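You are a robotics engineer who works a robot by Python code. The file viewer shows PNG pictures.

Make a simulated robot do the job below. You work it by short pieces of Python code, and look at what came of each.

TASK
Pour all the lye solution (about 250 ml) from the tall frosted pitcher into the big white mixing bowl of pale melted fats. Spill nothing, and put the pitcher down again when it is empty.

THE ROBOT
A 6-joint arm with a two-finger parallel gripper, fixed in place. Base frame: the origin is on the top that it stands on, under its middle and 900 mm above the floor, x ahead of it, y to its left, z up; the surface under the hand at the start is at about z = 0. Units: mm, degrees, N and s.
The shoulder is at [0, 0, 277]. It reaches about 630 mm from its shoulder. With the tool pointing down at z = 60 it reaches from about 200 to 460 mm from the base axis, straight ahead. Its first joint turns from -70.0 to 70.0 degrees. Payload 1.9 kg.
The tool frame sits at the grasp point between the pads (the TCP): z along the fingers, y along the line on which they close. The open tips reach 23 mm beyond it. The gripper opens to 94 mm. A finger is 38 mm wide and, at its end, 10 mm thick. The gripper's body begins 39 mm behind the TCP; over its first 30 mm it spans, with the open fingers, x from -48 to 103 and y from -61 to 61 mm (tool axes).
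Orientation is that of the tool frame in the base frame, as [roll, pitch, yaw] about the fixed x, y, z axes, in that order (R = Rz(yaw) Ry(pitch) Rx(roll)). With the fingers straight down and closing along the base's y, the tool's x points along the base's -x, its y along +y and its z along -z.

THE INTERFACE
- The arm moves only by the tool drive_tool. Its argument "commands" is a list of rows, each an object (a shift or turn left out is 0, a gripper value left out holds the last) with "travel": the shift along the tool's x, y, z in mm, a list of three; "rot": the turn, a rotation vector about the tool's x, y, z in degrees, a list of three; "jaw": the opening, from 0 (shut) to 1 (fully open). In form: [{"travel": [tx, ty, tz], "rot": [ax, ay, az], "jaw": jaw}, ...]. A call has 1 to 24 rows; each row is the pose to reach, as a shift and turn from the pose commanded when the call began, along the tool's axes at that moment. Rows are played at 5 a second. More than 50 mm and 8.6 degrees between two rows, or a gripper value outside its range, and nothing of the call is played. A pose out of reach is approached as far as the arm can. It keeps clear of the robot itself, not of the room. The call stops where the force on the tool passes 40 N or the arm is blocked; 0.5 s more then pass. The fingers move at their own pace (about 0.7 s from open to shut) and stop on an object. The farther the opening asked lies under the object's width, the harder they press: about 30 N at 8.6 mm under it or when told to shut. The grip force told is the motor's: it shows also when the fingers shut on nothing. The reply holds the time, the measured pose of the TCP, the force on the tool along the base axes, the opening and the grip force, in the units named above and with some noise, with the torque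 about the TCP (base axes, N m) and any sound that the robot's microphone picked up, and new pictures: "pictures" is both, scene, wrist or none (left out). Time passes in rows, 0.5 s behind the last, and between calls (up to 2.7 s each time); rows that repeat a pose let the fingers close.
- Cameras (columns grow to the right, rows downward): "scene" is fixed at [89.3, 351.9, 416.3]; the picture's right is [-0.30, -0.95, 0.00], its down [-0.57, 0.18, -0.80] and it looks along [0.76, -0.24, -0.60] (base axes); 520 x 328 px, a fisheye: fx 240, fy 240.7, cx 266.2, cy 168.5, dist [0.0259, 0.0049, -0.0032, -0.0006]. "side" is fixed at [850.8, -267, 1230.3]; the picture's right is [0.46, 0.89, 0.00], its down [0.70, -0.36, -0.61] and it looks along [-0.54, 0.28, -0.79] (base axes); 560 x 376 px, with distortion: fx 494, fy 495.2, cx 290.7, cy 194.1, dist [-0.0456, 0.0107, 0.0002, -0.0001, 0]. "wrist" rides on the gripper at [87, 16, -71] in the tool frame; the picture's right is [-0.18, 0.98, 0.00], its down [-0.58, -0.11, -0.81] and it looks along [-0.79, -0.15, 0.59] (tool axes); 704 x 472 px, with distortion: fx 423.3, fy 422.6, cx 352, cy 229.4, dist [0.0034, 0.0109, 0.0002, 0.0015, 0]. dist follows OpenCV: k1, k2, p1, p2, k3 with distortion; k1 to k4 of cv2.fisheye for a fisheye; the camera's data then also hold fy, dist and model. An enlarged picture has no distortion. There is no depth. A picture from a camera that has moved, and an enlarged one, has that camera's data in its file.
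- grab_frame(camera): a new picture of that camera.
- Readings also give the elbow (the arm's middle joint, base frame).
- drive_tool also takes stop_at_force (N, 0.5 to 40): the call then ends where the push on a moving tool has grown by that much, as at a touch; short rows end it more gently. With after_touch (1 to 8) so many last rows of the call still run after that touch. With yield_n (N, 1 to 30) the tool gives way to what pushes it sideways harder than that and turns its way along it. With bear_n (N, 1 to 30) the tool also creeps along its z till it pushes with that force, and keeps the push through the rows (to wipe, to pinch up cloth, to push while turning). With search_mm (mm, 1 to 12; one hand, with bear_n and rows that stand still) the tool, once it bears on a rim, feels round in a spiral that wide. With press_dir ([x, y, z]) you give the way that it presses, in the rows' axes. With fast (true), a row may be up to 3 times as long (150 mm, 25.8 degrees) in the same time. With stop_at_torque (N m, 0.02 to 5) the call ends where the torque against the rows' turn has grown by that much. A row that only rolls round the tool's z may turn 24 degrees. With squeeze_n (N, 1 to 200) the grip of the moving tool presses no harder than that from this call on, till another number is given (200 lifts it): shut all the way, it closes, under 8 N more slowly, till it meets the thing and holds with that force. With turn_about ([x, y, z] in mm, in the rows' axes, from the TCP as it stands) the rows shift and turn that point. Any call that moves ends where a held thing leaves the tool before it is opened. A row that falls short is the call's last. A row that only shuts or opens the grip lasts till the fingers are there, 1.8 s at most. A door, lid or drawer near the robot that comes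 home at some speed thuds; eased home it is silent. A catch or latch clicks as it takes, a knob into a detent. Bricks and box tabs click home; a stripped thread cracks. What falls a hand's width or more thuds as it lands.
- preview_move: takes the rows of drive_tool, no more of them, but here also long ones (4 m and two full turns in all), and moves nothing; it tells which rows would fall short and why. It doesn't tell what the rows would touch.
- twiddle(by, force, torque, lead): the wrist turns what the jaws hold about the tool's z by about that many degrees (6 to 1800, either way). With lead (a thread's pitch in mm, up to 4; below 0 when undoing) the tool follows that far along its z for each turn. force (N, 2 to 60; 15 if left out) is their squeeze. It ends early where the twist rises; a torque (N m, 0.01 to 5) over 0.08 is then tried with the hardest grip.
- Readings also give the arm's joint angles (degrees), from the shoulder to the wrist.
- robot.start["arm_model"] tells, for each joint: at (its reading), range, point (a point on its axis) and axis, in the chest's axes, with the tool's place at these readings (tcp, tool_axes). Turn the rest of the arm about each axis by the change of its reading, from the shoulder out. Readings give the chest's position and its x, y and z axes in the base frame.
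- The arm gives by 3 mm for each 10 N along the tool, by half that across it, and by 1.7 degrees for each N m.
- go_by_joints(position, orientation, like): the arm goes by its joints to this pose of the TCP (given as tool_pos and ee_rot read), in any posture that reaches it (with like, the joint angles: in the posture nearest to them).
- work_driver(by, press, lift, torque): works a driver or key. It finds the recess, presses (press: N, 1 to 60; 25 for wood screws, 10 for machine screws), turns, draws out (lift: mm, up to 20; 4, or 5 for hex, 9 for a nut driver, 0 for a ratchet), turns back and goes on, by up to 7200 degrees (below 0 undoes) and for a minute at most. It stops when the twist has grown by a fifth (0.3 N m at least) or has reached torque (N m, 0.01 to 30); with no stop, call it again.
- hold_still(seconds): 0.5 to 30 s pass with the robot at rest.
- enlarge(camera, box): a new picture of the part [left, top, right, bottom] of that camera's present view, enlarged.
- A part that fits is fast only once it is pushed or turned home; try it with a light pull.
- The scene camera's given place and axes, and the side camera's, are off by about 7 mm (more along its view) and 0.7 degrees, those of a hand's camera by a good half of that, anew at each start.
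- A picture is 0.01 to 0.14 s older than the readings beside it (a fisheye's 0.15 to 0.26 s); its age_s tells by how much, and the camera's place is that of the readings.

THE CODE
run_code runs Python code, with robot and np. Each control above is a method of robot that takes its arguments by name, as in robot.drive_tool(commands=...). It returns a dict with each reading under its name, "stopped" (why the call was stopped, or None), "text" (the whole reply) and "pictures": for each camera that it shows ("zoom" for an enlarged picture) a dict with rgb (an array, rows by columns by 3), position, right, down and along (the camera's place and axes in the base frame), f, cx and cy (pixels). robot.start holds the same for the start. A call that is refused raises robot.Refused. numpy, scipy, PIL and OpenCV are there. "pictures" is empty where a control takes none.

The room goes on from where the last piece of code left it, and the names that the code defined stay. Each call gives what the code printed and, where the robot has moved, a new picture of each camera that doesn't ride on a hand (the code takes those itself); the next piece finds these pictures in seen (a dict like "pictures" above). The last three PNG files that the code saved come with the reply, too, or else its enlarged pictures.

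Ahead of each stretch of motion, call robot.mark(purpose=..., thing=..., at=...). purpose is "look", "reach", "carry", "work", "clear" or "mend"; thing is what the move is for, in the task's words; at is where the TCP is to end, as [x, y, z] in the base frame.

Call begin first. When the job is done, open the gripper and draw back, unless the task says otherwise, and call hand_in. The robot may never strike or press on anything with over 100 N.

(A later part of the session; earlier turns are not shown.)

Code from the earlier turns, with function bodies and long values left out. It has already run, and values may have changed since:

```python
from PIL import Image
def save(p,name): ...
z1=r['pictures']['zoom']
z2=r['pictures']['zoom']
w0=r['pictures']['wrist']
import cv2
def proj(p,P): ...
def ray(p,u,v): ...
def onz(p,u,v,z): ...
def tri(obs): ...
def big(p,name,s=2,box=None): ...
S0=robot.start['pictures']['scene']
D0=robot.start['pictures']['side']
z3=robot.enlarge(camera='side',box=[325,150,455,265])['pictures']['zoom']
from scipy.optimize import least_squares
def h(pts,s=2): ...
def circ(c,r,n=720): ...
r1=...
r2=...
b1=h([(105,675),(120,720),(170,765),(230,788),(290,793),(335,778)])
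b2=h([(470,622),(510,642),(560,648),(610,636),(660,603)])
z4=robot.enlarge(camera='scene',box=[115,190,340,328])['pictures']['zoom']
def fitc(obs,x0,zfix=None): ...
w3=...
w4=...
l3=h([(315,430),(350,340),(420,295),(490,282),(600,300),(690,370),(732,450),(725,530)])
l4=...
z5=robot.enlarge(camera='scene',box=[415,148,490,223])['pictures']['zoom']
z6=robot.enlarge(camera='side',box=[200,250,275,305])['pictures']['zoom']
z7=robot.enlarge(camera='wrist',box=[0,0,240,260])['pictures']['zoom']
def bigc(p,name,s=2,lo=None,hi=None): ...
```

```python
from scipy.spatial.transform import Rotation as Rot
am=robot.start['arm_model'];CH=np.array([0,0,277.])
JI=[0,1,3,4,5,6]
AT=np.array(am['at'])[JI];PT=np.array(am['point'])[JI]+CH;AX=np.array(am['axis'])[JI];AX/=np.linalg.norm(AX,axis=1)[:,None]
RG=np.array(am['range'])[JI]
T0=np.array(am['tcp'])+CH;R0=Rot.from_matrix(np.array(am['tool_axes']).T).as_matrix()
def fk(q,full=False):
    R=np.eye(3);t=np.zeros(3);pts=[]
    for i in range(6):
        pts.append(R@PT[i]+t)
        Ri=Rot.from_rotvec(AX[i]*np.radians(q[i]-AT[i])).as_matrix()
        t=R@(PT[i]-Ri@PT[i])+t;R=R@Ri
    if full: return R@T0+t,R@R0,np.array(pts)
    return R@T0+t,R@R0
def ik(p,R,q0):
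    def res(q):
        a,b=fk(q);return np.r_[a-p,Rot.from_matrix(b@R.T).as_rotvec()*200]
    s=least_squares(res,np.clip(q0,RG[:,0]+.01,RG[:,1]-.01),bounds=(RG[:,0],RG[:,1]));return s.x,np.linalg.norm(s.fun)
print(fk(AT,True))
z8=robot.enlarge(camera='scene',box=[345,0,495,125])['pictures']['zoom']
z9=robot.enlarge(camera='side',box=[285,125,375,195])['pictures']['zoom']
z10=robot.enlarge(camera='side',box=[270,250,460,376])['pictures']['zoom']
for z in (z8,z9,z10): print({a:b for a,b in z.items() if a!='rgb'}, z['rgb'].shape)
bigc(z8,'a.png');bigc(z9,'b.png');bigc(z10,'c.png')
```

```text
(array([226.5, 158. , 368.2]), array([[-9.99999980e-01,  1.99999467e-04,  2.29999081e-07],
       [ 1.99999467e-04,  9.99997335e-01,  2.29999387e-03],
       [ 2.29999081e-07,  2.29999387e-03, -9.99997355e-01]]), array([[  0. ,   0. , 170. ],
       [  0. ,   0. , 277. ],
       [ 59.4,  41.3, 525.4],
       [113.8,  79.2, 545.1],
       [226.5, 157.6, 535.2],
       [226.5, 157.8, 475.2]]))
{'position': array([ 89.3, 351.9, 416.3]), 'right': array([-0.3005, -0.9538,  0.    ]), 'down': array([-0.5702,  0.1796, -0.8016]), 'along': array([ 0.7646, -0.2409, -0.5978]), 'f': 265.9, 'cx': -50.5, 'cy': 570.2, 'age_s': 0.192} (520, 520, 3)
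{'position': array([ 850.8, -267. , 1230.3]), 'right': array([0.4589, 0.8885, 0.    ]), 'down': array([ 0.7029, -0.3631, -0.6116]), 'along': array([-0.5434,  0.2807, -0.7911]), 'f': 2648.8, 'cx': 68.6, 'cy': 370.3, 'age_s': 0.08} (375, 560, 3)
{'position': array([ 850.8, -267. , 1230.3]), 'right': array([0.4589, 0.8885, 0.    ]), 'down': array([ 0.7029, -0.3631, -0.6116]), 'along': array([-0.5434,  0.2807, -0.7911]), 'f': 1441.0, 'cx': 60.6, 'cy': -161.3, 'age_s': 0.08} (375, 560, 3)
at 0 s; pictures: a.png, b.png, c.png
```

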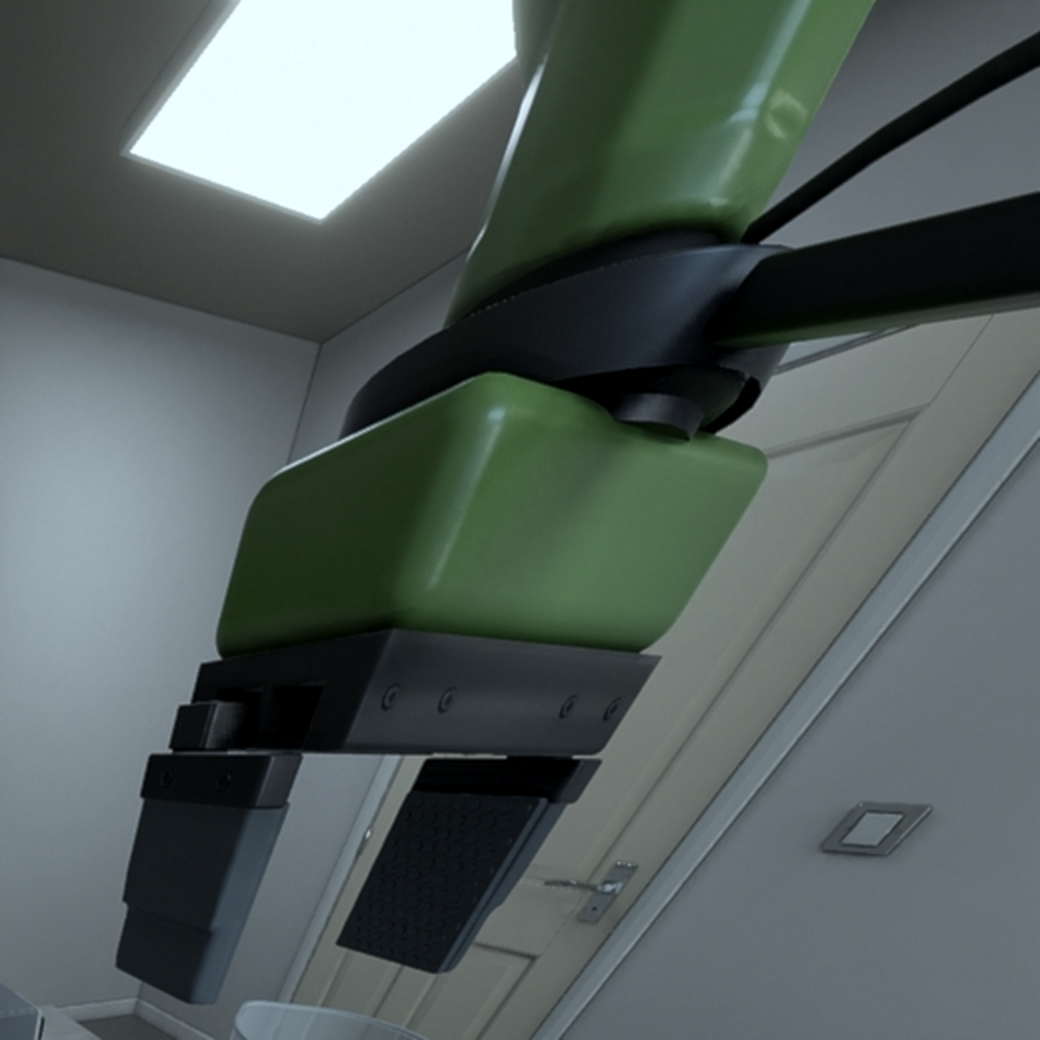

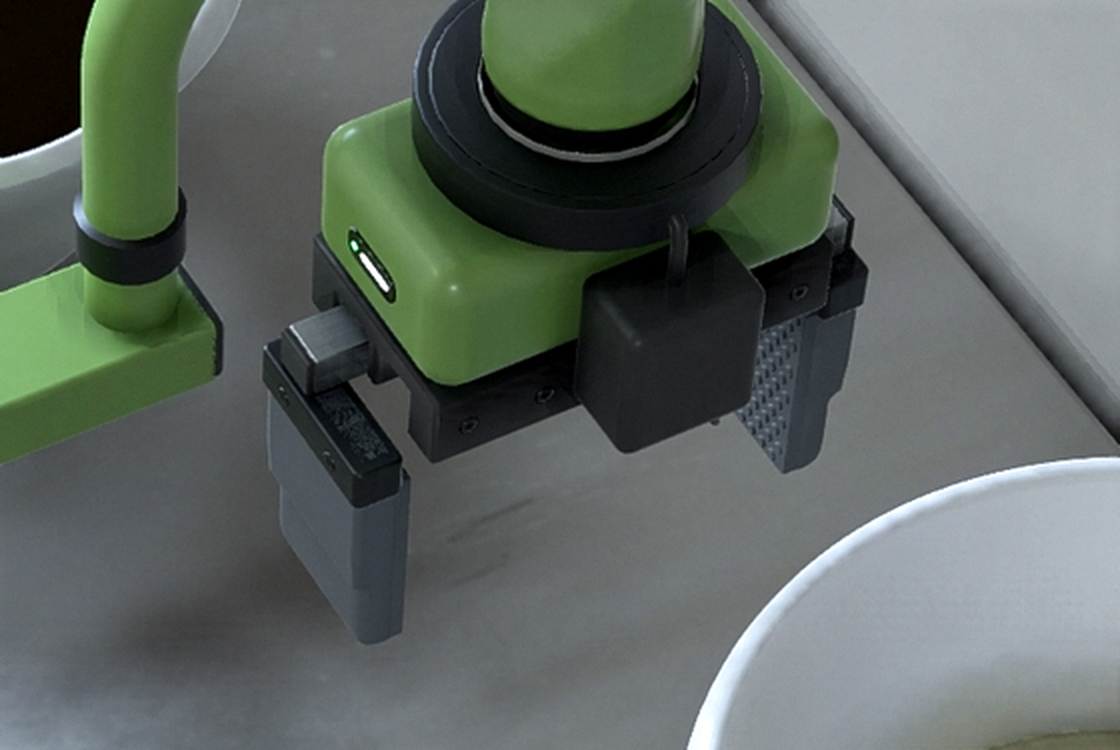

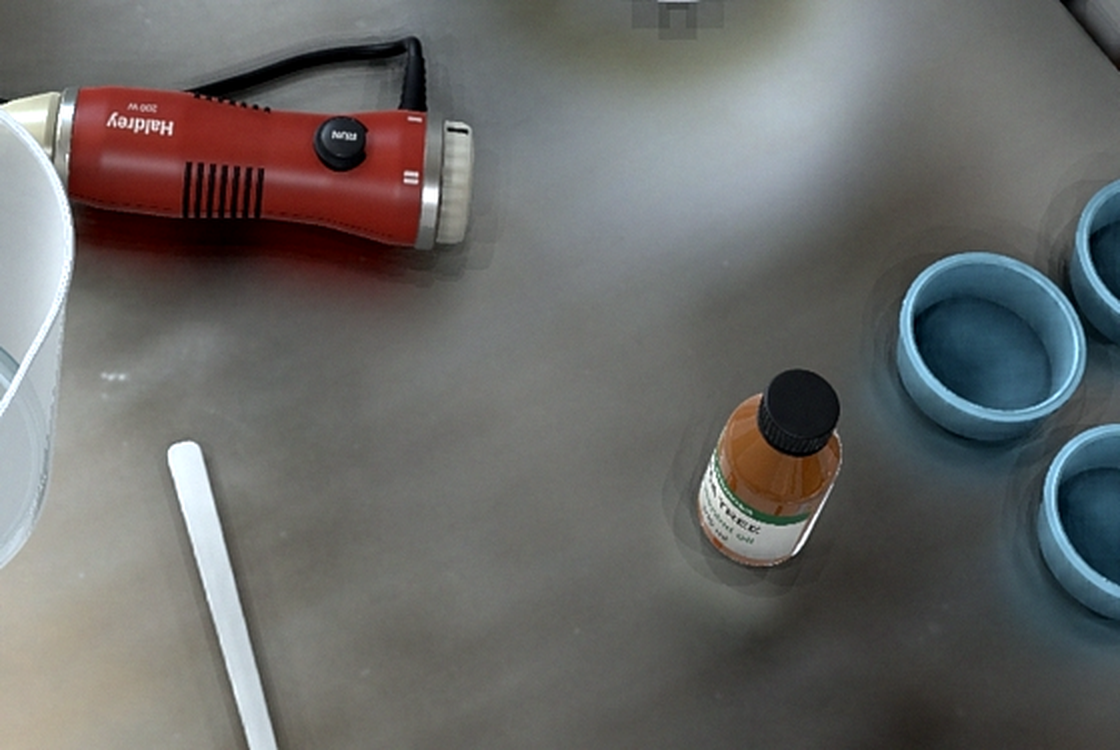

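```python
def corr(p,c):
    R=Rot.from_rotvec(np.radians(c[3:])).as_matrix();q=dict(p)
    q['position']=p['position']+c[:3]
    for k in('right','down','along'): q[k]=R@p[k]
    return q
def H(p,u,v,s=2): return (p,(u+.5)/s-.5,(v+.5)/s-.5)
def camid(p):
    if np.allclose(p['position'],S0['position'],atol=.5): return 0
    if np.allclose(p['position'],D0['position'],atol=.5): return 1
    return 2
F={
'fR+':([H(z1,403,181),H(z7,847,740),H(z9,402,632)],[245.8,111,345]),
'fR-':([H(z1,588,235),H(z7,640,422)],[207.8,111,345]),
'fL+':([H(z9,784,473)],[245.8,205,345]),
'fL-':([H(z1,180,290),H(w0,531,57,1)],[207.8,205,345]),
'run':([H(z7,1219,77),H(z10,344,135),H(z4,998,289)],None),
'I':([H(z7,1362,57),H(z10,414,119),H(z4,932,306)],None),
'II':([H(z7,1313,167),H(z10,411,178)],None),
'spoon':([H(z7,908,265),H(z10,184,441),H(S0,899,507,2.5)],[None,None,3]),
'cap':([H(z10,802,399),H(z4,719,20)],None),
'stain':([H(z7,815,141),H(z10,114,376)],[None,None,0]),
'hl+':([H(z5,122,646),H(z6,670,640),H(z7,307,68)],None),
'hl-':([H(z5,170,633),H(z6,585,681),H(z7,228,92)],None),
'hu+':([H(z5,430,249),H(z6,592,258)],None),
'hu-':([H(z5,480,238),H(z6,503,298)],None),
'cup':([H(z10,992,337),H(z4,538,167)],None),
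}
names=list(F)
X0=np.array([tri(F[n][0])[0] if len(F[n][0])>1 else F[n][1] for n in names])
sig=np.array([[4,4,4,.4,.4,.4],[4,4,5,.4,.4,.4],[2.2,2.2,2.2,.25,.25,.25]])
def bres(x):
    C=x[:18].reshape(3,6);X=x[18:].reshape(-1,3);o=list((C/sig).ravel())
    for n,P in zip(names,X):
        for p,u,v in F[n][0]:
            q=corr(p,C[camid(p)]);d=ray(q,u,v);e=P-q['position'];e=e-d*(e@d);o+=list(e/.7)
        if F[n][1] is not None:
            o+=[(P[i]-F[n][1][i])/1. for i in range(3) if F[n][1][i] is not None]
    return np.array(o)
s=least_squares(bres,np.r_[np.zeros(18),X0.ravel()],loss='soft_l1')
CC=s.x[:18].reshape(3,6);print(CC.round(2),np.abs(s.fun).max())
for n,P,P0 in zip(names,s.x[18:].reshape(-1,3),X0): print(n,P.round(1),P0.round(1))
def C_(p): return corr(p,CC[camid(p)])
print('rim',fitc([(C_(z1),r1),(C_(z2),r2)],[360,-114,220,75]))
b7=h([(715,250),(690,170),(620,85),(530,25),(470,0)])
print('base',fitc([(C_(z1),b1),(C_(z2),b2),(C_(z7),b7)],[350,-110,0,55]))
print('bowl',fitc([(C_(z3),w3),(C_(z4),w4)],[250,350,130,130]))
print('fat',fitc([(C_(z3),l3),(C_(z4),l4)],[250,350,50,90]))
print('spout',tri([(C_(z1),*h([(240,287)])[0]),(C_(z2),*h([(612,489)])[0])]))
```

```text
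[[ 2.49 -8.3  -8.99 -0.37 -0.06 -0.41]
 [-0.45 -0.73 -3.53 -0.07  0.04 -0.23]
 [ 3.9  -1.36 -1.64 -0.06 -0.13  0.52]] 2.3687109512253204
fR+ [245.4 110.4 345. ] [245.3 110.9 347.7]
fR- [207.9 110.9 345.2] [205.8 114.2 349.8]
fL+ [245.6 205.6 345.5] [245.8 205.  345. ]
fL- [207.8 205.9 345.4] [207.6 208.9 348.7]
run [331.6 114.8  63.4] [331.1 117.5  62. ]
I [336.4 149.7  56.8] [336.  152.9  55.3]
II [362.2 132.6  58.1] [359.3 133.3  56.5]
spoon [404.5  -5.5   2.7] [404.5  -3.4   0.8]
cap [547.1 200.7 118.6] [548.3 207.6 121.4]
stain [ 3.614e+02 -1.840e+01 -2.000e-01] [357.9 -18.5  -3.4]
hl+ [ 292.1 -109.5   60.1] [ 291.  -108.5   58.6]
hl- [ 292.6 -128.2   61.2] [ 291.5 -127.7   60. ]
hu+ [ 285.9 -110.7  197.8] [ 288.4 -109.8  200.3]
hu- [ 285.9 -127.5  197.5] [ 288.5 -126.6  200. ]
cup [538.8 330.2  31.8] [538.6 338.6  34.1]
rim (array([ 358.3, -118.5,  216.4,   76. ]), np.float64(3.0), np.float64(1.32))
base (array([ 358.9, -119.8,   -1. ,   60.7]), np.float64(3.8), np.float64(2.05))
bowl (array([254.5, 350.1, 127.7, 134.3]), np.float64(4.0), np.float64(1.86))
fat (array([251.1, 348.5,  55.3,  92.5]), np.float64(1.8), np.float64(0.88))
spout (array([ 447.38815314, -121.35183636,  215.62216428]), [np.float64(2.991475603799703), np.float64(2.9914756037997883)])
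at 0 s; pictures: none, as the robot has not moved
```

```python
def ony(p,u,v,y):
    d=ray(p,u,v);return p['position']+d*(y-p['position'][1])/d[1]
print('handle corner in side', [onz(C_(z6),*h([a])[0],196).round(1) for a in [(430,150),(514,113)]],[onz(C_(z6),*h([a])[0],197.6).round(1) for a in [(503,298),(592,258)]])
for nm,pts in dict(outer=[(430,249),(560,318),(605,350),(628,390),(625,430),(600,465),(470,625),(345,760),(300,777),(255,765),(113,661)],inner=[(410,274),(555,358),(585,390),(580,420),(510,508),(320,728),(285,748),(255,738),(122,646)]).items():
    print(nm,[tuple(ony(C_(z5),u,v,-110.3).round(1)[[0,2]].tolist()) for u,v in h(pts)])
print('far outer',[tuple(ony(C_(z5),u,v,-127.5).round(1)[[0,2]].tolist()) for u,v in h([(480,238),(610,302),(660,332),(690,395),(675,435),(540,595),(385,753)])])
# shelf corner
print('shelf')
for z in (450,500,550,600,650): print(z,onz(C_(D0),1098/2.5,455/2.5,z).round(),onz(C_(D0),1322/2.5,350/2.5,z).round())
print('board',[ony(C_(D0),u/2.5,v/2.5,475).round() for u,v in [(1018,322),(1120,440)]], ony(C_(S0),283/2.5,375/2.5,475).round())
```

```text
handle corner in side [array([ 252.2, -126.9,  196. ]), array([ 252.1, -110.8,  196. ])] [array([ 285.9, -127.5,  197.6]), array([ 285.9, -110.7,  197.6])]
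outer [(285.6, 198.0), (258.1, 197.3), (248.4, 195.5), (241.0, 190.2), (237.1, 182.4), (236.5, 173.0), (235.9, 124.7), (237.7, 75.0), (242.6, 62.7), (251.6, 57.1), (292.3, 55.0)]
inner [(286.0, 190.8), (254.4, 189.1), (246.8, 185.9), (244.1, 179.6), (243.9, 154.3), (245.8, 78.1), (248.9, 67.0), (255.2, 63.7), (292.5, 60.9)]
far outer [(285.9, 197.5), (259.0, 197.4), (248.7, 196.3), (237.9, 187.1), (235.4, 178.0), (235.0, 130.1), (237.9, 71.2)]
shelf
450 [430. 291. 450.] [427. 542. 450.]
500 [457. 255. 500.] [454. 490. 500.]
550 [484. 219. 550.] [481. 437. 550.]
600 [511. 183. 600.] [509. 385. 600.]
650 [538. 147. 650.] [536. 333. 650.]
board [array([127., 475., 250.]), array([311., 475., 240.])] [409. 475. 246.]
at 0 s; pictures: none, as the robot has not moved
```

```python
Rx=lambda a:Rot.from_euler('x',a,degrees=True).as_matrix()
Ry=lambda a:Rot.from_euler('y',a,degrees=True).as_matrix()
Rz=lambda a:Rot.from_euler('z',a,degrees=True).as_matrix()
P0=np.array([358.5,-119.5,0]);LIP=np.array([89.,0,216.])
def grip(side,beta,zg,off=0):
    zt=np.array([0,side*np.cos(np.radians(beta)),-np.sin(np.radians(beta))])
    xt=np.array([0,side*np.sin(np.radians(beta)),np.cos(np.radians(beta))])
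    Rg=np.stack([xt,np.cross(zt,xt),zt],1);return np.array([-118.5,0,zg])-off*zt,Rg
def tool_from_lip(lip,az,th,g):
    Rp=Rz(az)@Ry(th);o=np.array(lip)-Rp@LIP;return o+Rp@g[0],Rp@g[1]
def track(poses,q,n=12,pr=True):
    p,R=fk(q)
    for pp,RR in poses:
        rv=Rot.from_matrix(RR@R.T).as_rotvec();me=0
        for s_ in np.linspace(0,1,n+1)[1:]:
            q,e=ik(p+(pp-p)*s_,Rot.from_rotvec(rv*s_).as_matrix()@R,q);me=max(me,e)
        p,R=pp,RR
        f=fk(q,True)[2]
        if pr: print(pp.round(),q.round(),'err',round(me,1),'elbow',f[2].round(),'wrist',f[4].round())
    return q
for side,beta,az in [(1,0,45),(1,12,40),(-1,0,135)]:
    print(side,beta,az);g=grip(side,beta,150)
    G=(P0+g[0],g[1])
    ps=[(G[0]-60*G[1][:,2]+[0,0,100],G[1]),(G[0]-60*G[1][:,2],G[1]),G,(G[0]+[0,0,100],G[1])]
    ps+=[tool_from_lip([254,350,z],az,th,g) for th,z in [(20,330),(50,250),(70,200),(90,175),(110,170)]]
    track(ps,AT.copy())
print('rail corners',[ (onz(C_(z9),*h([a])[0],407)-[226.8,158,368]).round() for a in [(436,462),(314,303),(826,305)]])
print('green',[ (onz(C_(z9),*h([a])[0],z)-[226.8,158,368]).round() for a,z in [((445,385),424),((452,288),450),((345,135),450),((835,150),450)]])
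```

```text
1 0 45
[ 240. -180.  250.] [ 56.  60.  76. -29. 164. -45.] err 33.6 elbow [ 131. -195.  385.] wrist [ 220. -326.  256.]
[ 240. -180.  150.] [ 56.  80.  60. -32. 164. -49.] err 31.6 elbow [ 145. -213.  298.] wrist [ 228. -335.  158.]
[ 240. -120.  150.] [ 50.  76.  76. -14. 145. -39.] err 14.9 elbow [ 164. -196.  316.] wrist [ 240. -287.  150.]
[ 240. -120.  250.] [ 50.  58.  85. -28. 164. -48.] err 0.0 elbow [ 148. -177.  395.] wrist [ 240. -287.  250.]
[100. 196. 339.] [-20.  22. 131.  22. 127.   0.] err 0.0 elbow [110.  39. 508.] wrist [218.  78. 339.]
[124. 220. 367.] [-23.  21. 120.  25. 131.  40.] err 0.0 elbow [107.  45. 508.] wrist [242. 102. 367.]
[160. 256. 372.] [-26.  29. 104.  30. 130.  69.] err 0.0 elbow [130.  64. 491.] wrist [278. 138. 372.]
[207. 303. 382.] [-30.  40.  78.  35. 130. 103.] err 0.0 elbow [161.  91. 458.] wrist [325. 185. 382.]
[260. 356. 388.] [-32.  66.  23.  44. 129. 155.] err 0.0 elbow [208. 131. 360.] wrist [378. 238. 387.]
1 12 40
[ 240. -178.  262.] [ 55.  56.  71. -33. 164. -42.] err 15.0 elbow [ 130. -187.  401.] wrist [ 231. -331.  299.]
[ 240. -178.  162.] [ 55.  75.  59. -28. 155. -39.] err 12.5 elbow [ 147. -209.  320.] wrist [ 240. -342.  197.]
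[ 240. -120.  150.] [ 50.  69.  81.  -4. 126. -25.] err 0.0 elbow [ 161. -190.  348.] wrist [ 240. -283.  185.]
[ 240. -120.  250.] [ 50.  52.  86. -14. 143. -28.] err 0.0 elbow [ 140. -165.  418.] wrist [ 240. -283.  285.]
[ 87. 210. 339.] [-25.  14. 131.  31. 112.  17.] err 0.0 elbow [ 76.  35. 522.] wrist [201.  93. 372.]
[113. 232. 367.] [-27.  19. 115.  26. 124.  50.] err 0.0 elbow [ 95.  49. 513.] wrist [238. 124. 389.]
[152. 265. 372.] [-30.  30.  98.  25. 132.  72.] err 0.0 elbow [130.  74. 488.] wrist [282. 160. 384.]
[203. 308. 382.] [-31.  45.  70.  28. 140. 101.] err 0.0 elbow [169. 103. 443.] wrist [335. 205. 382.]
[261. 356. 388.] [-33.  73.  12.  46. 135. 156.] err 9.8 elbow [213. 136. 331.] wrist [381. 244. 373.]
-1 0 135
[240. -60. 250.] [ -24.   45.  124. -105.  116.  -50.] err 0.0 elbow [181.  81. 443.] wrist [240. 108. 250.]
[240. -60. 150.] [ -24.   67.  115. -100.  108.  -32.] err 0.0 elbow [226. 101. 353.] wrist [240. 108. 150.]
[ 240. -120.  150.] [ -11.   67.  120. -113.  107.  -27.] err 0.0 elbow [242.  48. 354.] wrist [240.  48. 150.]
[ 240. -120.  250.] [ -11.   43.  129. -115.  112.  -44.] err 0.0 elbow [191.  38. 448.] wrist [240.  48. 250.]
[408. 196. 339.] [ -33.   24.  104. -164.   30.  -49.] err 97.8 elbow [105.  69. 503.] wrist [251. 166. 400.]
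[384. 220. 367.] [ -37.   19.  106. -164.   30.  -79.] err 96.4 elbow [ 85.  64. 513.] wrist [228. 173. 417.]
[348. 256. 372.] [ -44.   17.  111. -164.   36. -100.] err 79.5 elbow [ 70.  68. 517.] wrist [197. 190. 413.]
[301. 303. 382.] [ -53.   16.  113. -164.   43. -122.] err 60.7 elbow [ 57.  76. 518.] wrist [160. 214. 408.]
[248. 356. 388.] [ -63.   19.  113. -164.   52. -145.] err 34.8 elbow [ 48.  96. 512.] wrist [123. 245. 395.]
rail corners [array([ 25., -46.,  39.]), array([-25., -47.,  39.]), array([25., 47., 39.])]
green [array([ 21., -43.,  56.]), array([ 19., -41.,  82.]), array([-28., -39.,  82.]), array([22., 47., 82.])]
at 0 s; pictures: none, as the robot has not moved
```

```python
z11=robot.enlarge(camera='side',box=[200,35,420,245])['pictures']['zoom']
z12=robot.enlarge(camera='scene',box=[40,0,220,180])['pictures']['zoom']
bigc(z11,'a.png',2.5);bigc(z12,'b.png')
```

```text
at 0 s; pictures: a.png, b.png
```

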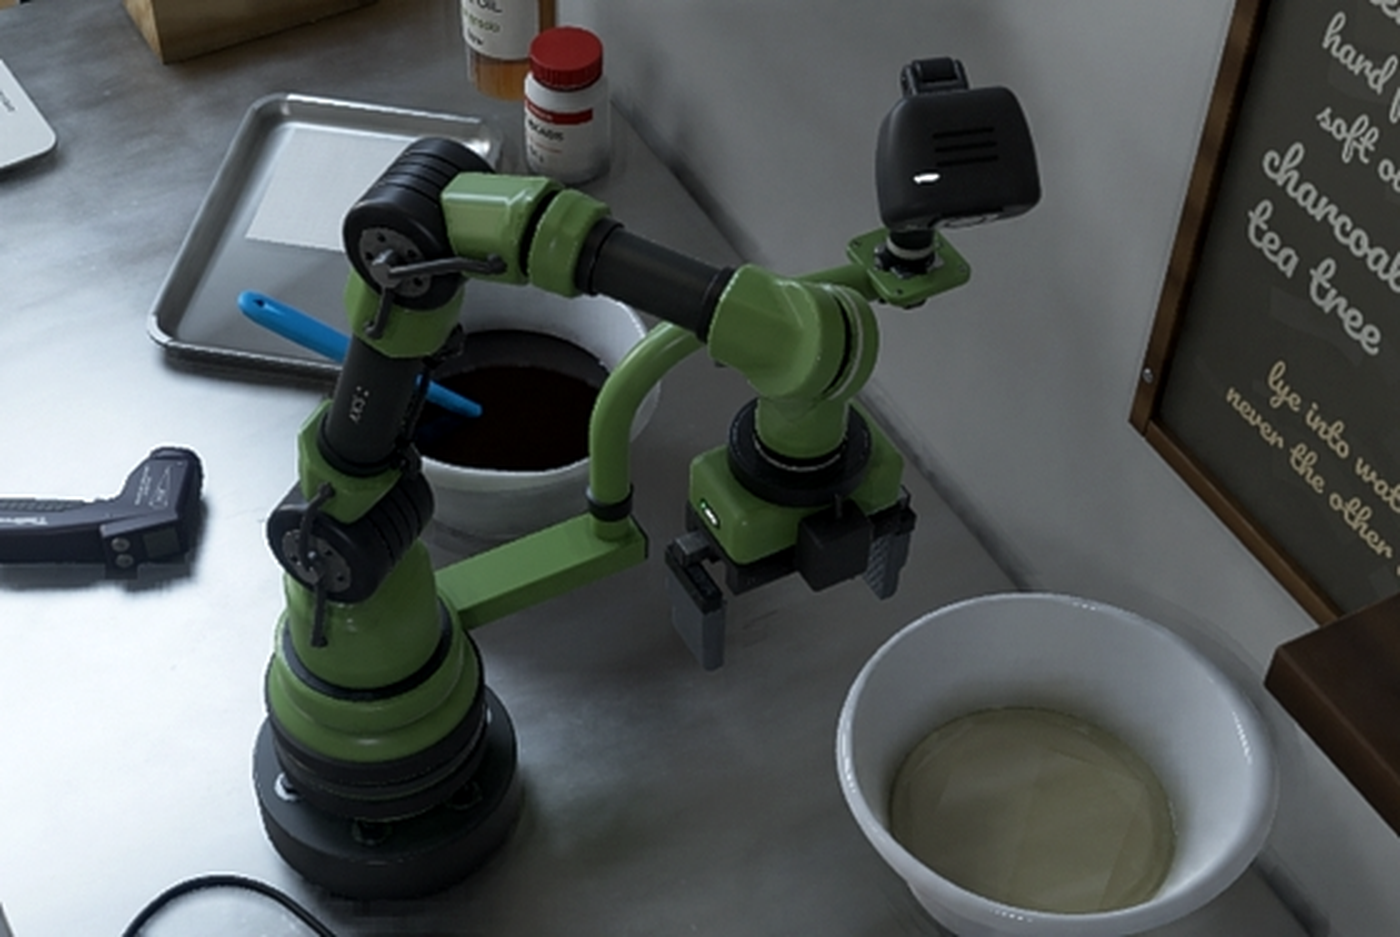

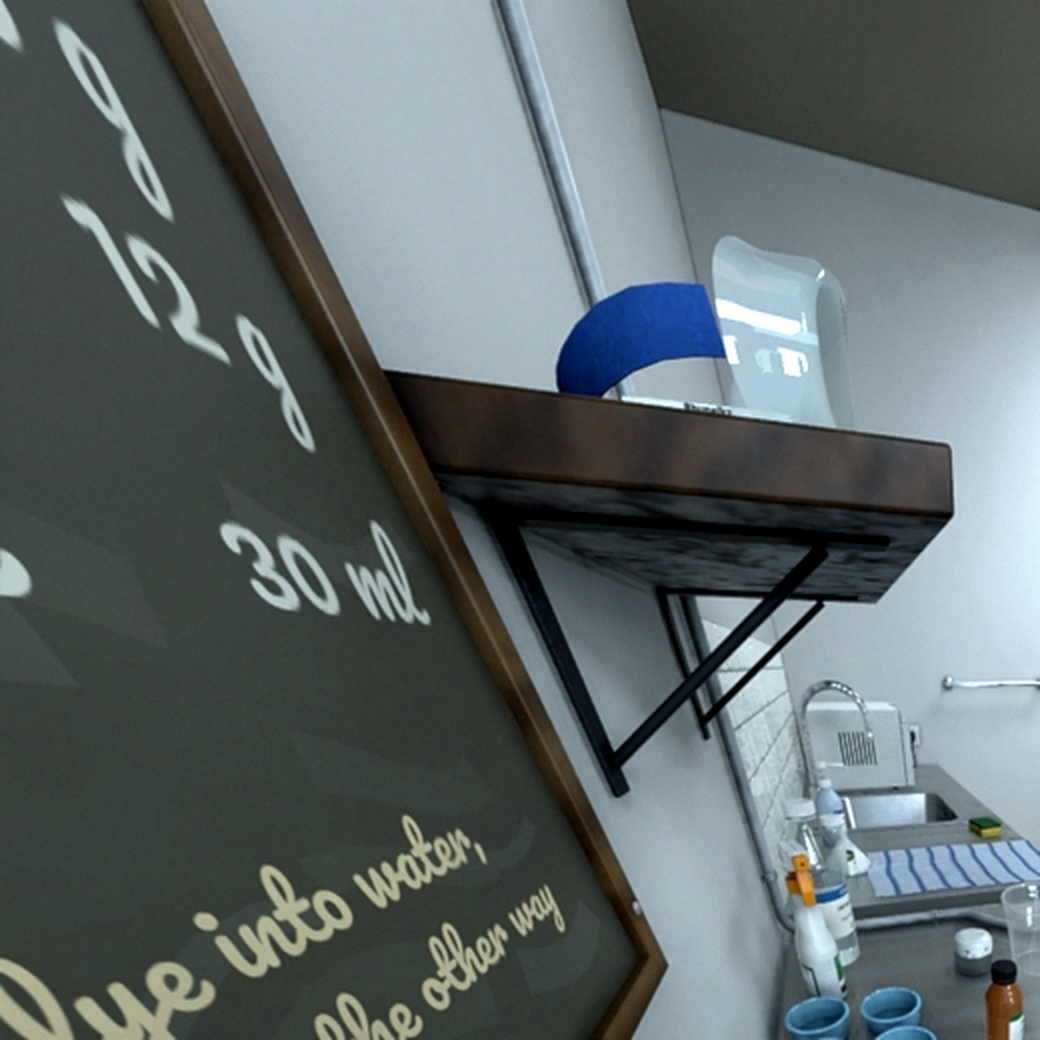

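```python
c11=C_(z11)
print('shelf',tri([H(C_(z12),950,445),H(C_(z3),882,195)]),tri([H(C_(z12),953,513),H(C_(z3),862,248)]))
print('bracket foot',ony(C_(z12),310,398,490).round(),'board corner',ony(C_(z12),333,482,475).round())
for z in (100,130,160,190,220):
    print(z,[onz(c11,u/2.5,v/2.5,z).round()[:2] for u,v in [(436,574),(590,512),(470,598),(643,535),(612,527)]])
for z in (300,330,360,390):
    print(z,'plate',[onz(c11,u/2.5,v/2.5,z).round()[:2] for u,v in [(848,245),(893,305),(970,272),(910,258)]],'tube',[onz(c11,u/2.5,v/2.5,z).round()[:2] for u,v in [(610,400),(660,340),(820,280)]])
for z in (420,450,480):
    print(z,'cam',[onz(c11,u/2.5,v/2.5,z).round()[:2] for u,v in [(880,215),(1040,195),(1020,95),(895,105)]])
print(proj(c11,[[0,0,0],[0,0,170],[0,0,277],[89,344,410]])*2.5)
for z in (0,30,60): print('base',z,[np.hypot(*onz(c11,u/2.5,v/2.5,z)[:2]).round() for u,v in [(256,770),(520,770),(390,897)]])
for z in (150,200,250): print('col',z,[np.hypot(*onz(c11,u/2.5,v/2.5,z)[:2]).round() for u,v in [(267,680),(482,680),(285,610),(450,610)]])
```

```text
shelf (array([450.75140062, 260.4541013 , 496.47019589]), [np.float64(0.5923399619872797), np.float64(0.5923399619871054)]) (array([450.89723053, 260.31643892, 471.91465027]), [np.float64(0.40833892571434977), np.float64(0.4083389257143863)])
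bracket foot [502. 490. 331.] board corner [413. 475. 245.]
100 [array([-84.,  82.]), array([-87., 201.]), array([-54.,  93.]), array([-50., 224.]), array([-67., 208.])]
130 [array([-59.,  73.]), array([-62., 189.]), array([-30.,  84.]), array([-26., 211.]), array([-42., 196.])]
160 [array([-34.,  64.]), array([-37., 176.]), array([-6., 74.]), array([ -2., 198.]), array([-18., 183.])]
190 [array([-9., 54.]), array([-12., 164.]), array([18., 65.]), array([ 22., 185.]), array([  6., 170.])]
220 [array([15., 45.]), array([ 13., 151.]), array([42., 55.]), array([ 46., 172.]), array([ 31., 158.])]
300 plate [array([-50., 370.]), array([ 11., 365.]), array([  8., 424.]), array([-21., 398.])] tube [array([  4., 170.]), array([-28., 222.]), array([-30., 337.])]
330 plate [array([-21., 349.]), array([ 39., 344.]), array([ 35., 402.]), array([  7., 376.])] tube [array([ 32., 156.]), array([  1., 206.]), array([ -1., 317.])]
360 plate [array([  8., 328.]), array([ 66., 324.]), array([ 62., 379.]), array([ 35., 355.])] tube [array([ 59., 142.]), array([ 29., 190.]), array([ 27., 298.])]
390 plate [array([ 38., 308.]), array([ 93., 304.]), array([ 90., 357.]), array([ 64., 333.])] tube [array([ 86., 128.]), array([ 57., 174.]), array([ 56., 278.])]
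420 cam [array([ 53., 316.]), array([ 81., 406.]), array([ -1., 447.]), array([-27., 377.])]
450 cam [array([ 83., 295.]), array([109., 381.]), array([ 31., 421.]), array([  5., 353.])]
480 cam [array([113., 273.]), array([138., 356.]), array([ 62., 394.]), array([ 38., 329.])]
[[387.98511247 793.91917497]
 [365.57821611 635.4390765 ]
 [349.07656713 518.72577025]
 [954.42977178 250.87584248]]
base 0 [np.float64(95.0), np.float64(92.0), np.float64(84.0)]
base 30 [np.float64(86.0), np.float64(92.0), np.float64(104.0)]
base 60 [np.float64(84.0), np.float64(96.0), np.float64(123.0)]
col 150 [np.float64(65.0), np.float64(75.0), np.float64(68.0), np.float64(63.0)]
col 200 [np.float64(79.0), np.float64(97.0), np.float64(47.0), np.float64(55.0)]
col 250 [np.float64(108.0), np.float64(128.0), np.float64(60.0), np.float64(76.0)]
at 0 s; pictures: none, as the robot has not moved
```

```python
BC=np.array([253.,349.5]);BR=135;BZ=129
def pitcher_pts():
    P=[]
    for z in np.linspace(0,216,19):
        r=60.5+(73.5-60.5)*z/216+(2.5 if z>215 else 0)
        for a in np.radians(np.arange(0,360,10)):
            sp=max(0,1-abs((a+np.pi)%(2*np.pi)-np.pi)/.6)*max(0,(z-165)/51)*13
            P.append([(r+sp)*np.cos(a),(r+sp)*np.sin(a),z])
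    for y in(-9,9):
        for z in np.linspace(57,197,12): P.append([-123,y,z])
        for x in np.linspace(-120,-70,4): P+= [[x,y,55],[x,y,198]]
    return np.array(P)
PP=pitcher_pts()
def boxpts(lo,hi,n=4): return np.array(np.meshgrid(*[np.linspace(a,b,n) for a,b in zip(lo,hi)])).reshape(3,-1).T
HP=np.vstack([boxpts([-25,-47,-56],[25,47,-39]),boxpts([-28,-47,-85],[28,47,-56]),boxpts([-48,-16,-85],[-25,16,-45]),boxpts([65,-10,-105],[108,42,-55]),boxpts([-40,-40,-107],[40,40,-85])])
def dseg(P,a,b,r):
    a=np.array(a,float);b=np.array(b,float);t=np.clip((P-a)@(b-a)/((b-a)@(b-a)),0,1);return (np.linalg.norm(P-a-t[:,None]*(b-a),axis=1)-r).min()
def dbox(P,lo,hi): return np.linalg.norm(np.maximum(0,np.maximum(np.array(lo)-P,P-np.array(hi))),axis=1).min()
def dbowl(P):
    r=np.hypot(*(P[:,:2]-BC).T);Q=np.c_[r,P[:,2],0*r];return min(dseg(Q,[128,BZ-7,0],[80,0,0],7),dseg(Q,[0,55,0],[92,55,0],0))
def clear(p,R,q,g=None):
    f=fk(q,True)[2];Hh=HP@R.T+p;o={}
    A=Hh
    if g is not None:
        Rp=R@g[1].T;Pw=PP@Rp.T+(p-Rp@g[0]);A=np.vstack([Hh,Pw])
        o['arm']=min(dseg(Pw,f[1],f[2],45),dseg(Pw,f[2],f[3],42),dseg(Pw,f[3],f[4],40))
        o['floor']=Pw[:,2].min()
    o['bowl']=dbowl(A)
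    o['base']=min(dseg(A,[0,0,0],[0,0,160],72),dseg(A,[0,0,160],[0,0,280],58))
    o['mount']=min(dbox(A,[-22,0,140],[22,198,180]),dseg(A,[0,175,170],[0,175,320],18),dseg(A,[0,175,330],[20,365,335],18),dbox(A,[-10,325,320],[60,395,400]))
    o['cam']=dbox(A,[10,290,385],[120,410,490])
    o['shelf']=min(dbox(A,[450,260,471],[1100,500,497]),dbox(f[4][None],[450,260,471],[1100,500,497])-45,dbox(f[2][None],[450,260,471],[1100,500,497])-50)
    o['wall']=475-A[:,1].max()
    return o
import itertools
for beta,az,back in itertools.product((15,25),(35,45,55),(25,)):
    g=grip(1,beta,150);G=(P0+g[0],g[1]);print('beta',beta,'az',az,'back',back)
    q=track([(G[0]-45*G[1][:,2]+[0,0,100],G[1])],AT.copy(),pr=False)
    q=track([(G[0]-45*G[1][:,2],G[1]),G,(G[0]+[0,0,100],G[1])],q,n=3)
    u=np.array([np.cos(np.radians(az)),np.sin(np.radians(az))])
    for th,z,b in [(30,310,10),(50,250,10),(70,180,back),(90,160,back),(105,155,back)]:
        p,R=tool_from_lip([*(BC-u*b),z],az,th,g);q=track([(p,R)],q,n=4,pr=False);e=np.linalg.norm(fk(q)[0]-p)
        print('  ',th,q.round(),round(e,1),{k:int(v) for k,v in clear(p,R,q,g).items()})
```

```text
beta 15 az 35 back 25
[ 240. -163.  162.] [ 53.  70.  68. -16. 140. -29.] err 0.0 elbow [ 149. -202.  340.] wrist [ 240. -324.  205.]
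[ 240. -120.  150.] [ 49.  67.  83.  -3. 122. -23.] err 0.0 elbow [ 160. -187.  356.] wrist [ 240. -281.  193.]
[ 240. -120.  250.] [ 49.  50.  87. -12. 139. -25.] err 0.0 elbow [ 138. -162.  424.] wrist [ 240. -281.  293.]
   30 [-29.   7. 132.  37. 108.  36.] 0.0 {'arm': 86, 'floor': 137, 'bowl': 14, 'base': 112, 'mount': 16, 'cam': 0, 'shelf': 244, 'wall': 102}
   50 [-30.  14. 121.  33. 116.  55.] 0.0 {'arm': 86, 'floor': 132, 'bowl': 41, 'base': 112, 'mount': 14, 'cam': 19, 'shelf': 215, 'wall': 95}
   70 [-31.  26. 111.  31. 122.  70.] 0.0 {'arm': 86, 'floor': 132, 'bowl': 35, 'base': 99, 'mount': 10, 'cam': 28, 'shelf': 196, 'wall': 93}
   90 [-32.  39.  86.  31. 133.  95.] 0.0 {'arm': 86, 'floor': 160, 'bowl': 52, 'base': 125, 'mount': 25, 'cam': 22, 'shelf': 145, 'wall': 77}
   105 [-32.  52.  60.  35. 137. 120.] 0.0 {'arm': 73, 'floor': 155, 'bowl': 72, 'base': 151, 'mount': 26, 'cam': 22, 'shelf': 107, 'wall': 63}
beta 15 az 45 back 25
[ 240. -163.  162.] [ 53.  70.  68. -16. 140. -29.] err 0.0 elbow [ 149. -202.  340.] wrist [ 240. -324.  205.]
[ 240. -120.  150.] [ 49.  67.  83.  -3. 122. -23.] err 0.0 elbow [ 160. -187.  356.] wrist [ 240. -281.  193.]
[ 240. -120.  250.] [ 49.  50.  87. -12. 139. -25.] err 0.0 elbow [ 138. -162.  424.] wrist [ 240. -281.  293.]
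   30 [-23.  14. 122.  15. 125.  25.] 0.0 {'arm': 86, 'floor': 137, 'bowl': 14, 'base': 106, 'mount': 36, 'cam': 3, 'shelf': 231, 'wall': 115}
   50 [-26.  21. 111.  12. 134.  43.] 0.0 {'arm': 86, 'floor': 132, 'bowl': 41, 'base': 102, 'mount': 25, 'cam': 33, 'shelf': 199, 'wall': 109}
   70 [-28.  31. 100.  11. 140.  59.] 0.0 {'arm': 86, 'floor': 132, 'bowl': 35, 'base': 96, 'mount': 13, 'cam': 46, 'shelf': 178, 'wall': 107}
   90 [-31.  45.  73.  10. 154.  83.] 0.0 {'arm': 75, 'floor': 160, 'bowl': 52, 'base': 120, 'mount': 41, 'cam': 44, 'shelf': 121, 'wall': 89}
   105 [-33.  62.  39.  19. 160. 114.] 0.0 {'arm': 27, 'floor': 155, 'bowl': 72, 'base': 147, 'mount': 43, 'cam': 43, 'shelf': 91, 'wall': 71}
beta 15 az 55 back 25
[ 240. -163.  162.] [ 53.  70.  68. -16. 140. -29.] err 0.0 elbow [ 149. -202.  340.] wrist [ 240. -324.  205.]
[ 240. -120.  150.] [ 49.  67.  83.  -3. 122. -23.] err 0.0 elbow [ 160. -187.  356.] wrist [ 240. -281.  193.]
[ 240. -120.  250.] [ 49.  50.  87. -12. 139. -25.] err 0.0 elbow [ 138. -162.  424.] wrist [ 240. -281.  293.]
   30 [-19.  21. 110.  -9. 145.   9.] 0.0 {'arm': 86, 'floor': 137, 'bowl': 14, 'base': 100, 'mount': 61, 'cam': 15, 'shelf': 212, 'wall': 126}
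   50 [-23.  28.  99. -16. 159.  22.] 0.0 {'arm': 83, 'floor': 132, 'bowl': 41, 'base': 100, 'mount': 45, 'cam': 39, 'shelf': 175, 'wall': 121}
   70 [-27.  37.  89. -16. 164.  39.] 3.1 {'arm': 73, 'floor': 132, 'bowl': 35, 'base': 94, 'mount': 34, 'cam': 67, 'shelf': 153, 'wall': 122}
   90 [-31.  47.  69.  -2. 164.  75.] 13.2 {'arm': 58, 'floor': 160, 'bowl': 52, 'base': 120, 'mount': 48, 'cam': 67, 'shelf': 113, 'wall': 102}
   105 [-34.  79.   2.  27. 164. 134.] 10.4 {'arm': -29, 'floor': 155, 'bowl': 72, 'base': 147, 'mount': 66, 'cam': 65, 'shelf': 89, 'wall': 72}
beta 25 az 35 back 25
[ 240. -160.  169.] [ 52.  63.  75.  -9. 124. -19.] err 0.0 elbow [ 146. -190.  374.] wrist [ 240. -312.  240.]
[ 240. -120.  150.] [ 48.  61.  88.   2. 108. -15.] err 0.0 elbow [ 157. -177.  381.] wrist [ 240. -271.  221.]
[ 240. -120.  250.] [ 48.  45.  89.  -7. 127. -16.] err 0.0 elbow [ 132. -149.  443.] wrist [ 240. -271.  321.]
   30 [-32.   6. 125.  30. 106.  46.] 0.0 {'arm': 76, 'floor': 137, 'bowl': 14, 'base': 126, 'mount': 16, 'cam': 0, 'shelf': 244, 'wall': 102}
   50 [-33.  16. 112.  24. 119.  60.] 0.0 {'arm': 76, 'floor': 132, 'bowl': 41, 'base': 112, 'mount': 14, 'cam': 19, 'shelf': 214, 'wall': 95}
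   70 [-33.  29. 102.  20. 130.  70.] 0.0 {'arm': 76, 'floor': 132, 'bowl': 35, 'base': 99, 'mount': 10, 'cam': 28, 'shelf': 180, 'wall': 93}
   90 [-33.  45.  74.  16. 149.  88.] 0.0 {'arm': 76, 'floor': 160, 'bowl': 52, 'base': 125, 'mount': 25, 'cam': 22, 'shelf': 125, 'wall': 77}
   105 [-34.  62.  42.  22. 158. 113.] 0.0 {'arm': 53, 'floor': 155, 'bowl': 72, 'base': 151, 'mount': 26, 'cam': 22, 'shelf': 99, 'wall': 63}
beta 25 az 45 back 25
[ 240. -160.  169.] [ 52.  63.  75.  -9. 124. -19.] err 0.0 elbow [ 146. -190.  374.] wrist [ 240. -312.  240.]
[ 240. -120.  150.] [ 48.  61.  88.   2. 108. -15.] err 0.0 elbow [ 157. -177.  381.] wrist [ 240. -271.  221.]
[ 240. -120.  250.] [ 48.  45.  89.  -7. 127. -16.] err 0.0 elbow [ 132. -149.  443.] wrist [ 240. -271.  321.]
   30 [-26.  12. 116.  10. 124.  32.] 0.0 {'arm': 76, 'floor': 137, 'bowl': 14, 'base': 106, 'mount': 36, 'cam': 3, 'shelf': 228, 'wall': 115}
   50 [-29.  22. 103.   2. 138.  45.] 0.0 {'arm': 76, 'floor': 132, 'bowl': 41, 'base': 102, 'mount': 25, 'cam': 33, 'shelf': 184, 'wall': 109}
   70 [-31.  35.  91.  -4. 151.  54.] 0.0 {'arm': 76, 'floor': 132, 'bowl': 35, 'base': 96, 'mount': 13, 'cam': 46, 'shelf': 154, 'wall': 107}
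   90 [-33.  47.  68.  -1. 164.  76.] 9.4 {'arm': 67, 'floor': 160, 'bowl': 52, 'base': 120, 'mount': 41, 'cam': 44, 'shelf': 115, 'wall': 89}
   105 [-35.  80.   2.  29. 164. 133.] 8.1 {'arm': 0, 'floor': 155, 'bowl': 72, 'base': 147, 'mount': 43, 'cam': 43, 'shelf': 96, 'wall': 68}
beta 25 az 55 back 25
[ 240. -160.  169.] [ 52.  63.  75.  -9. 124. -19.] err 0.0 elbow [ 146. -190.  374.] wrist [ 240. -312.  240.]
[ 240. -120.  150.] [ 48.  61.  88.   2. 108. -15.] err 0.0 elbow [ 157. -177.  381.] wrist [ 240. -271.  221.]
[ 240. -120.  250.] [ 48.  45.  89.  -7. 127. -16.] err 0.0 elbow [ 132. -149.  443.] wrist [ 240. -271.  321.]
   30 [-22.  20. 105. -13. 143.  14.] 0.0 {'arm': 76, 'floor': 137, 'bowl': 14, 'base': 100, 'mount': 61, 'cam': 15, 'shelf': 196, 'wall': 126}
   50 [-27.  28.  92. -27. 164.  20.] 2.2 {'arm': 75, 'floor': 132, 'bowl': 41, 'base': 100, 'mount': 45, 'cam': 39, 'shelf': 156, 'wall': 121}
   70 [-30.  37.  86. -22. 164.  39.] 14.1 {'arm': 69, 'floor': 132, 'bowl': 35, 'base': 94, 'mount': 34, 'cam': 67, 'shelf': 143, 'wall': 122}
   90 [-34.  47.  69.  -6. 164.  73.] 28.4 {'arm': 54, 'floor': 160, 'bowl': 52, 'base': 120, 'mount': 48, 'cam': 67, 'shelf': 116, 'wall': 102}
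   105 [-36.  80.   2.  31. 164. 136.] 22.4 {'arm': -37, 'floor': 155, 'bowl': 72, 'base': 147, 'mount': 66, 'cam': 65, 'shelf': 102, 'wall': 58}
at 0 s; pictures: none, as the robot has not moved
```

```python
rows=[]
for beta,zg in [(10,150),(15,150),(15,125),(20,125)]:
  g=grip(1,beta,zg)
  for az,fw,lat in itertools.product((35,42,50),(-25,0),(15,35)):
    u=np.array([np.cos(np.radians(az)),np.sin(np.radians(az))]);v=np.array([u[1],-u[0]])
    q=np.array([-23,14,122,15,125,25.]);mc={};j5=0;el=999;me=0
    for th,z,b in [(30,330,fw+10),(50,260,fw+10),(70,190,fw),(90,160,fw),(103,155,min(fw,-15))]:
        p,R=tool_from_lip([*(BC+u*b+v*lat),z],az,th,g);q,e=ik(p,R,q);me=max(me,e);j5=max(j5,q[4]);el=min(el,q[2])
        for k,x in clear(p,R,q,g).items(): mc[k]=min(mc.get(k,999),int(x))
    if me<1: print(beta,zg,az,fw,lat,'j5',int(j5),'el',int(el),'j6',int(q[5]),mc)
print('other side')
for beta,az in [(0,150),(0,165),(15,165)]:
    g=grip(-1,beta,150);G=(P0+g[0],g[1]);q,e=ik(*G,np.array([-11,67,120,0,-107,60.]));print(beta,az,'grasp',q.round(),e)
    u=np.array([np.cos(np.radians(az)),np.sin(np.radians(az))])
    q=track([(G[0]+[0,0,150],G[1])],q)
    for th,z,b in [(30,330,10),(50,250,10),(70,180,30),(90,160,30),(105,155,30)]:
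        p,R=tool_from_lip([*(BC-u*b),z],az,th,g);q=track([(p,R)],q,n=8,pr=False);e=np.linalg.norm(fk(q)[0]-p)
        print('  ',th,q.round(),round(e,1),{k:int(v) for k,v in clear(p,R,q,g).items()})
```

```text
10 150 35 -25 15 j5 132 el 70 j6 116 {'arm': 79, 'floor': 142, 'bowl': 33, 'base': 95, 'mount': 11, 'cam': 0, 'shelf': 118, 'wall': 77}
10 150 35 -25 35 j5 136 el 69 j6 114 {'arm': 70, 'floor': 142, 'bowl': 35, 'base': 88, 'mount': 13, 'cam': 8, 'shelf': 118, 'wall': 94}
10 150 35 0 15 j5 132 el 65 j6 119 {'arm': 79, 'floor': 142, 'bowl': 28, 'base': 117, 'mount': 33, 'cam': 11, 'shelf': 110, 'wall': 71}
10 150 35 0 35 j5 136 el 63 j6 116 {'arm': 69, 'floor': 142, 'bowl': 28, 'base': 111, 'mount': 38, 'cam': 23, 'shelf': 111, 'wall': 88}
10 150 42 -25 15 j5 145 el 58 j6 113 {'arm': 53, 'floor': 142, 'bowl': 33, 'base': 94, 'mount': 16, 'cam': 4, 'shelf': 102, 'wall': 82}
10 150 42 -25 35 j5 151 el 55 j6 109 {'arm': 43, 'floor': 142, 'bowl': 35, 'base': 89, 'mount': 24, 'cam': 19, 'shelf': 101, 'wall': 97}
10 150 42 0 15 j5 145 el 51 j6 117 {'arm': 50, 'floor': 142, 'bowl': 28, 'base': 118, 'mount': 39, 'cam': 18, 'shelf': 95, 'wall': 75}
10 150 42 0 35 j5 151 el 48 j6 113 {'arm': 39, 'floor': 142, 'bowl': 28, 'base': 114, 'mount': 46, 'cam': 32, 'shelf': 94, 'wall': 90}
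15 150 35 -25 15 j5 140 el 63 j6 113 {'arm': 71, 'floor': 142, 'bowl': 33, 'base': 95, 'mount': 11, 'cam': 0, 'shelf': 110, 'wall': 77}
15 150 35 -25 35 j5 146 el 62 j6 110 {'arm': 61, 'floor': 142, 'bowl': 35, 'base': 88, 'mount': 13, 'cam': 8, 'shelf': 110, 'wall': 94}
15 150 35 0 15 j5 140 el 57 j6 116 {'arm': 69, 'floor': 142, 'bowl': 28, 'base': 117, 'mount': 33, 'cam': 11, 'shelf': 103, 'wall': 71}
15 150 35 0 35 j5 146 el 56 j6 113 {'arm': 58, 'floor': 142, 'bowl': 28, 'base': 111, 'mount': 38, 'cam': 23, 'shelf': 103, 'wall': 88}
15 150 42 -25 15 j5 156 el 49 j6 108 {'arm': 41, 'floor': 142, 'bowl': 33, 'base': 94, 'mount': 16, 'cam': 4, 'shelf': 96, 'wall': 82}
15 150 42 0 15 j5 156 el 41 j6 113 {'arm': 36, 'floor': 142, 'bowl': 28, 'base': 118, 'mount': 39, 'cam': 18, 'shelf': 90, 'wall': 75}
15 125 35 -25 15 j5 140 el 75 j6 108 {'arm': 85, 'floor': 142, 'bowl': 33, 'base': 94, 'mount': 11, 'cam': 0, 'shelf': 125, 'wall': 77}
15 125 35 -25 35 j5 145 el 74 j6 104 {'arm': 76, 'floor': 142, 'bowl': 35, 'base': 88, 'mount': 13, 'cam': 8, 'shelf': 125, 'wall': 94}
15 125 35 0 15 j5 140 el 70 j6 111 {'arm': 84, 'floor': 142, 'bowl': 28, 'base': 115, 'mount': 33, 'cam': 11, 'shelf': 117, 'wall': 71}
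15 125 35 0 35 j5 145 el 69 j6 107 {'arm': 75, 'floor': 142, 'bowl': 28, 'base': 111, 'mount': 38, 'cam': 23, 'shelf': 117, 'wall': 88}
15 125 42 -25 15 j5 156 el 64 j6 100 {'arm': 61, 'floor': 142, 'bowl': 33, 'base': 94, 'mount': 16, 'cam': 4, 'shelf': 108, 'wall': 82}
15 125 42 0 15 j5 156 el 58 j6 103 {'arm': 59, 'floor': 142, 'bowl': 28, 'base': 118, 'mount': 39, 'cam': 18, 'shelf': 101, 'wall': 75}
20 125 35 -25 15 j5 149 el 69 j6 103 {'arm': 76, 'floor': 142, 'bowl': 33, 'base': 95, 'mount': 11, 'cam': 0, 'shelf': 116, 'wall': 77}
20 125 35 -25 35 j5 156 el 68 j6 97 {'arm': 67, 'floor': 142, 'bowl': 35, 'base': 88, 'mount': 13, 'cam': 8, 'shelf': 116, 'wall': 94}
20 125 35 0 15 j5 150 el 64 j6 106 {'arm': 75, 'floor': 142, 'bowl': 28, 'base': 117, 'mount': 33, 'cam': 11, 'shelf': 109, 'wall': 71}
20 125 35 0 35 j5 157 el 62 j6 100 {'arm': 65, 'floor': 142, 'bowl': 28, 'base': 111, 'mount': 38, 'cam': 23, 'shelf': 109, 'wall': 88}
other side
0 150 grasp [ -6.  54. 109. 137. -93. 172.] 101.80053234362695
[ 240. -120.  300.] [  -8.   23.  123.  135. -105.  172.] err 50.4 elbow [122.  18. 504.] wrist [253.  37. 349.]
   30 [-25.  35.  95. -12. -50. 172.] 26.7 {'arm': 47, 'floor': 157, 'bowl': 31, 'base': 324, 'mount': 197, 'cam': 145, 'shelf': 54, 'wall': 95}
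   50 [-22.  36.  96. -26. -61. 172.] 12.2 {'arm': 78, 'floor': 132, 'bowl': 41, 'base': 312, 'mount': 202, 'cam': 167, 'shelf': 80, 'wall': 88}
   70 [-22.  36.  97. -32. -64. 161.] 0.0 {'arm': 95, 'floor': 132, 'bowl': 36, 'base': 296, 'mount': 213, 'cam': 144, 'shelf': 101, 'wall': 88}
   90 [-32.  27. 109. -20. -61. 131.] 0.0 {'arm': 95, 'floor': 160, 'bowl': 52, 'base': 276, 'mount': 143, 'cam': 74, 'shelf': 103, 'wall': 74}
   105 [-42.  22. 115.  -8. -59. 106.] 0.0 {'arm': 95, 'floor': 155, 'bowl': 70, 'base': 271, 'mount': 80, 'cam': 15, 'shelf': 106, 'wall': 62}
0 165 grasp [ -6.  54. 109. 137. -93. 172.] 101.80053234362695
[ 240. -120.  300.] [  -8.   23.  123.  135. -105.  172.] err 50.4 elbow [122.  18. 504.] wrist [253.  37. 349.]
   30 [-30.  43.  81. -17. -48. 172.] 40.8 {'arm': 27, 'floor': 157, 'bowl': 31, 'base': 345, 'mount': 202, 'cam': 152, 'shelf': 19, 'wall': 72}
   50 [-26.  44.  83. -30. -61. 172.] 28.6 {'arm': 58, 'floor': 132, 'bowl': 41, 'base': 332, 'mount': 212, 'cam': 184, 'shelf': 53, 'wall': 68}
   70 [-23.  46.  80. -43. -68. 172.] 8.9 {'arm': 86, 'floor': 132, 'bowl': 36, 'base': 321, 'mount': 238, 'cam': 171, 'shelf': 81, 'wall': 67}
   90 [-28.  35.  92. -42. -67. 151.] 0.0 {'arm': 95, 'floor': 160, 'bowl': 52, 'base': 281, 'mount': 168, 'cam': 101, 'shelf': 99, 'wall': 59}
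   105 [-36.  28. 106. -32. -65. 127.] 0.0 {'arm': 95, 'floor': 155, 'bowl': 70, 'base': 258, 'mount': 104, 'cam': 38, 'shelf': 99, 'wall': 53}
15 165 grasp [ -10.   57.  126. -107.   89.  -23.] 8.18587190763755e-13
[ 240. -120.  300.] [ -10.   22.  127. -104.   98.  -60.] err 0.0 elbow [119.  21. 506.] wrist [240.  42. 343.]
   30 [-19.  55.  38. -89. -57. -99.] 0.0 {'arm': 86, 'floor': 157, 'bowl': 31, 'base': 345, 'mount': 202, 'cam': 152, 'shelf': 0, 'wall': 72}
   50 [ -23.   45.   66.  -68.  -48. -149.] 0.0 {'arm': 86, 'floor': 132, 'bowl': 41, 'base': 332, 'mount': 212, 'cam': 184, 'shelf': 48, 'wall': 68}
   70 [ -25.   42.   73.  -63.  -48. -172.] 13.5 {'arm': 103, 'floor': 132, 'bowl': 36, 'base': 326, 'mount': 216, 'cam': 150, 'shelf': 82, 'wall': 67}
   90 [ -32.   31.   77.  -83.  -36. -172.] 37.9 {'arm': 112, 'floor': 160, 'bowl': 52, 'base': 300, 'mount': 144, 'cam': 79, 'shelf': 99, 'wall': 59}
   105 [ -49.   20.   88. -111.   -5. -172.] 46.6 {'arm': 116, 'floor': 155, 'bowl': 70, 'base': 282, 'mount': 82, 'cam': 20, 'shelf': 99, 'wall': 53}
at 0 s; pictures: none, as the robot has not moved
```

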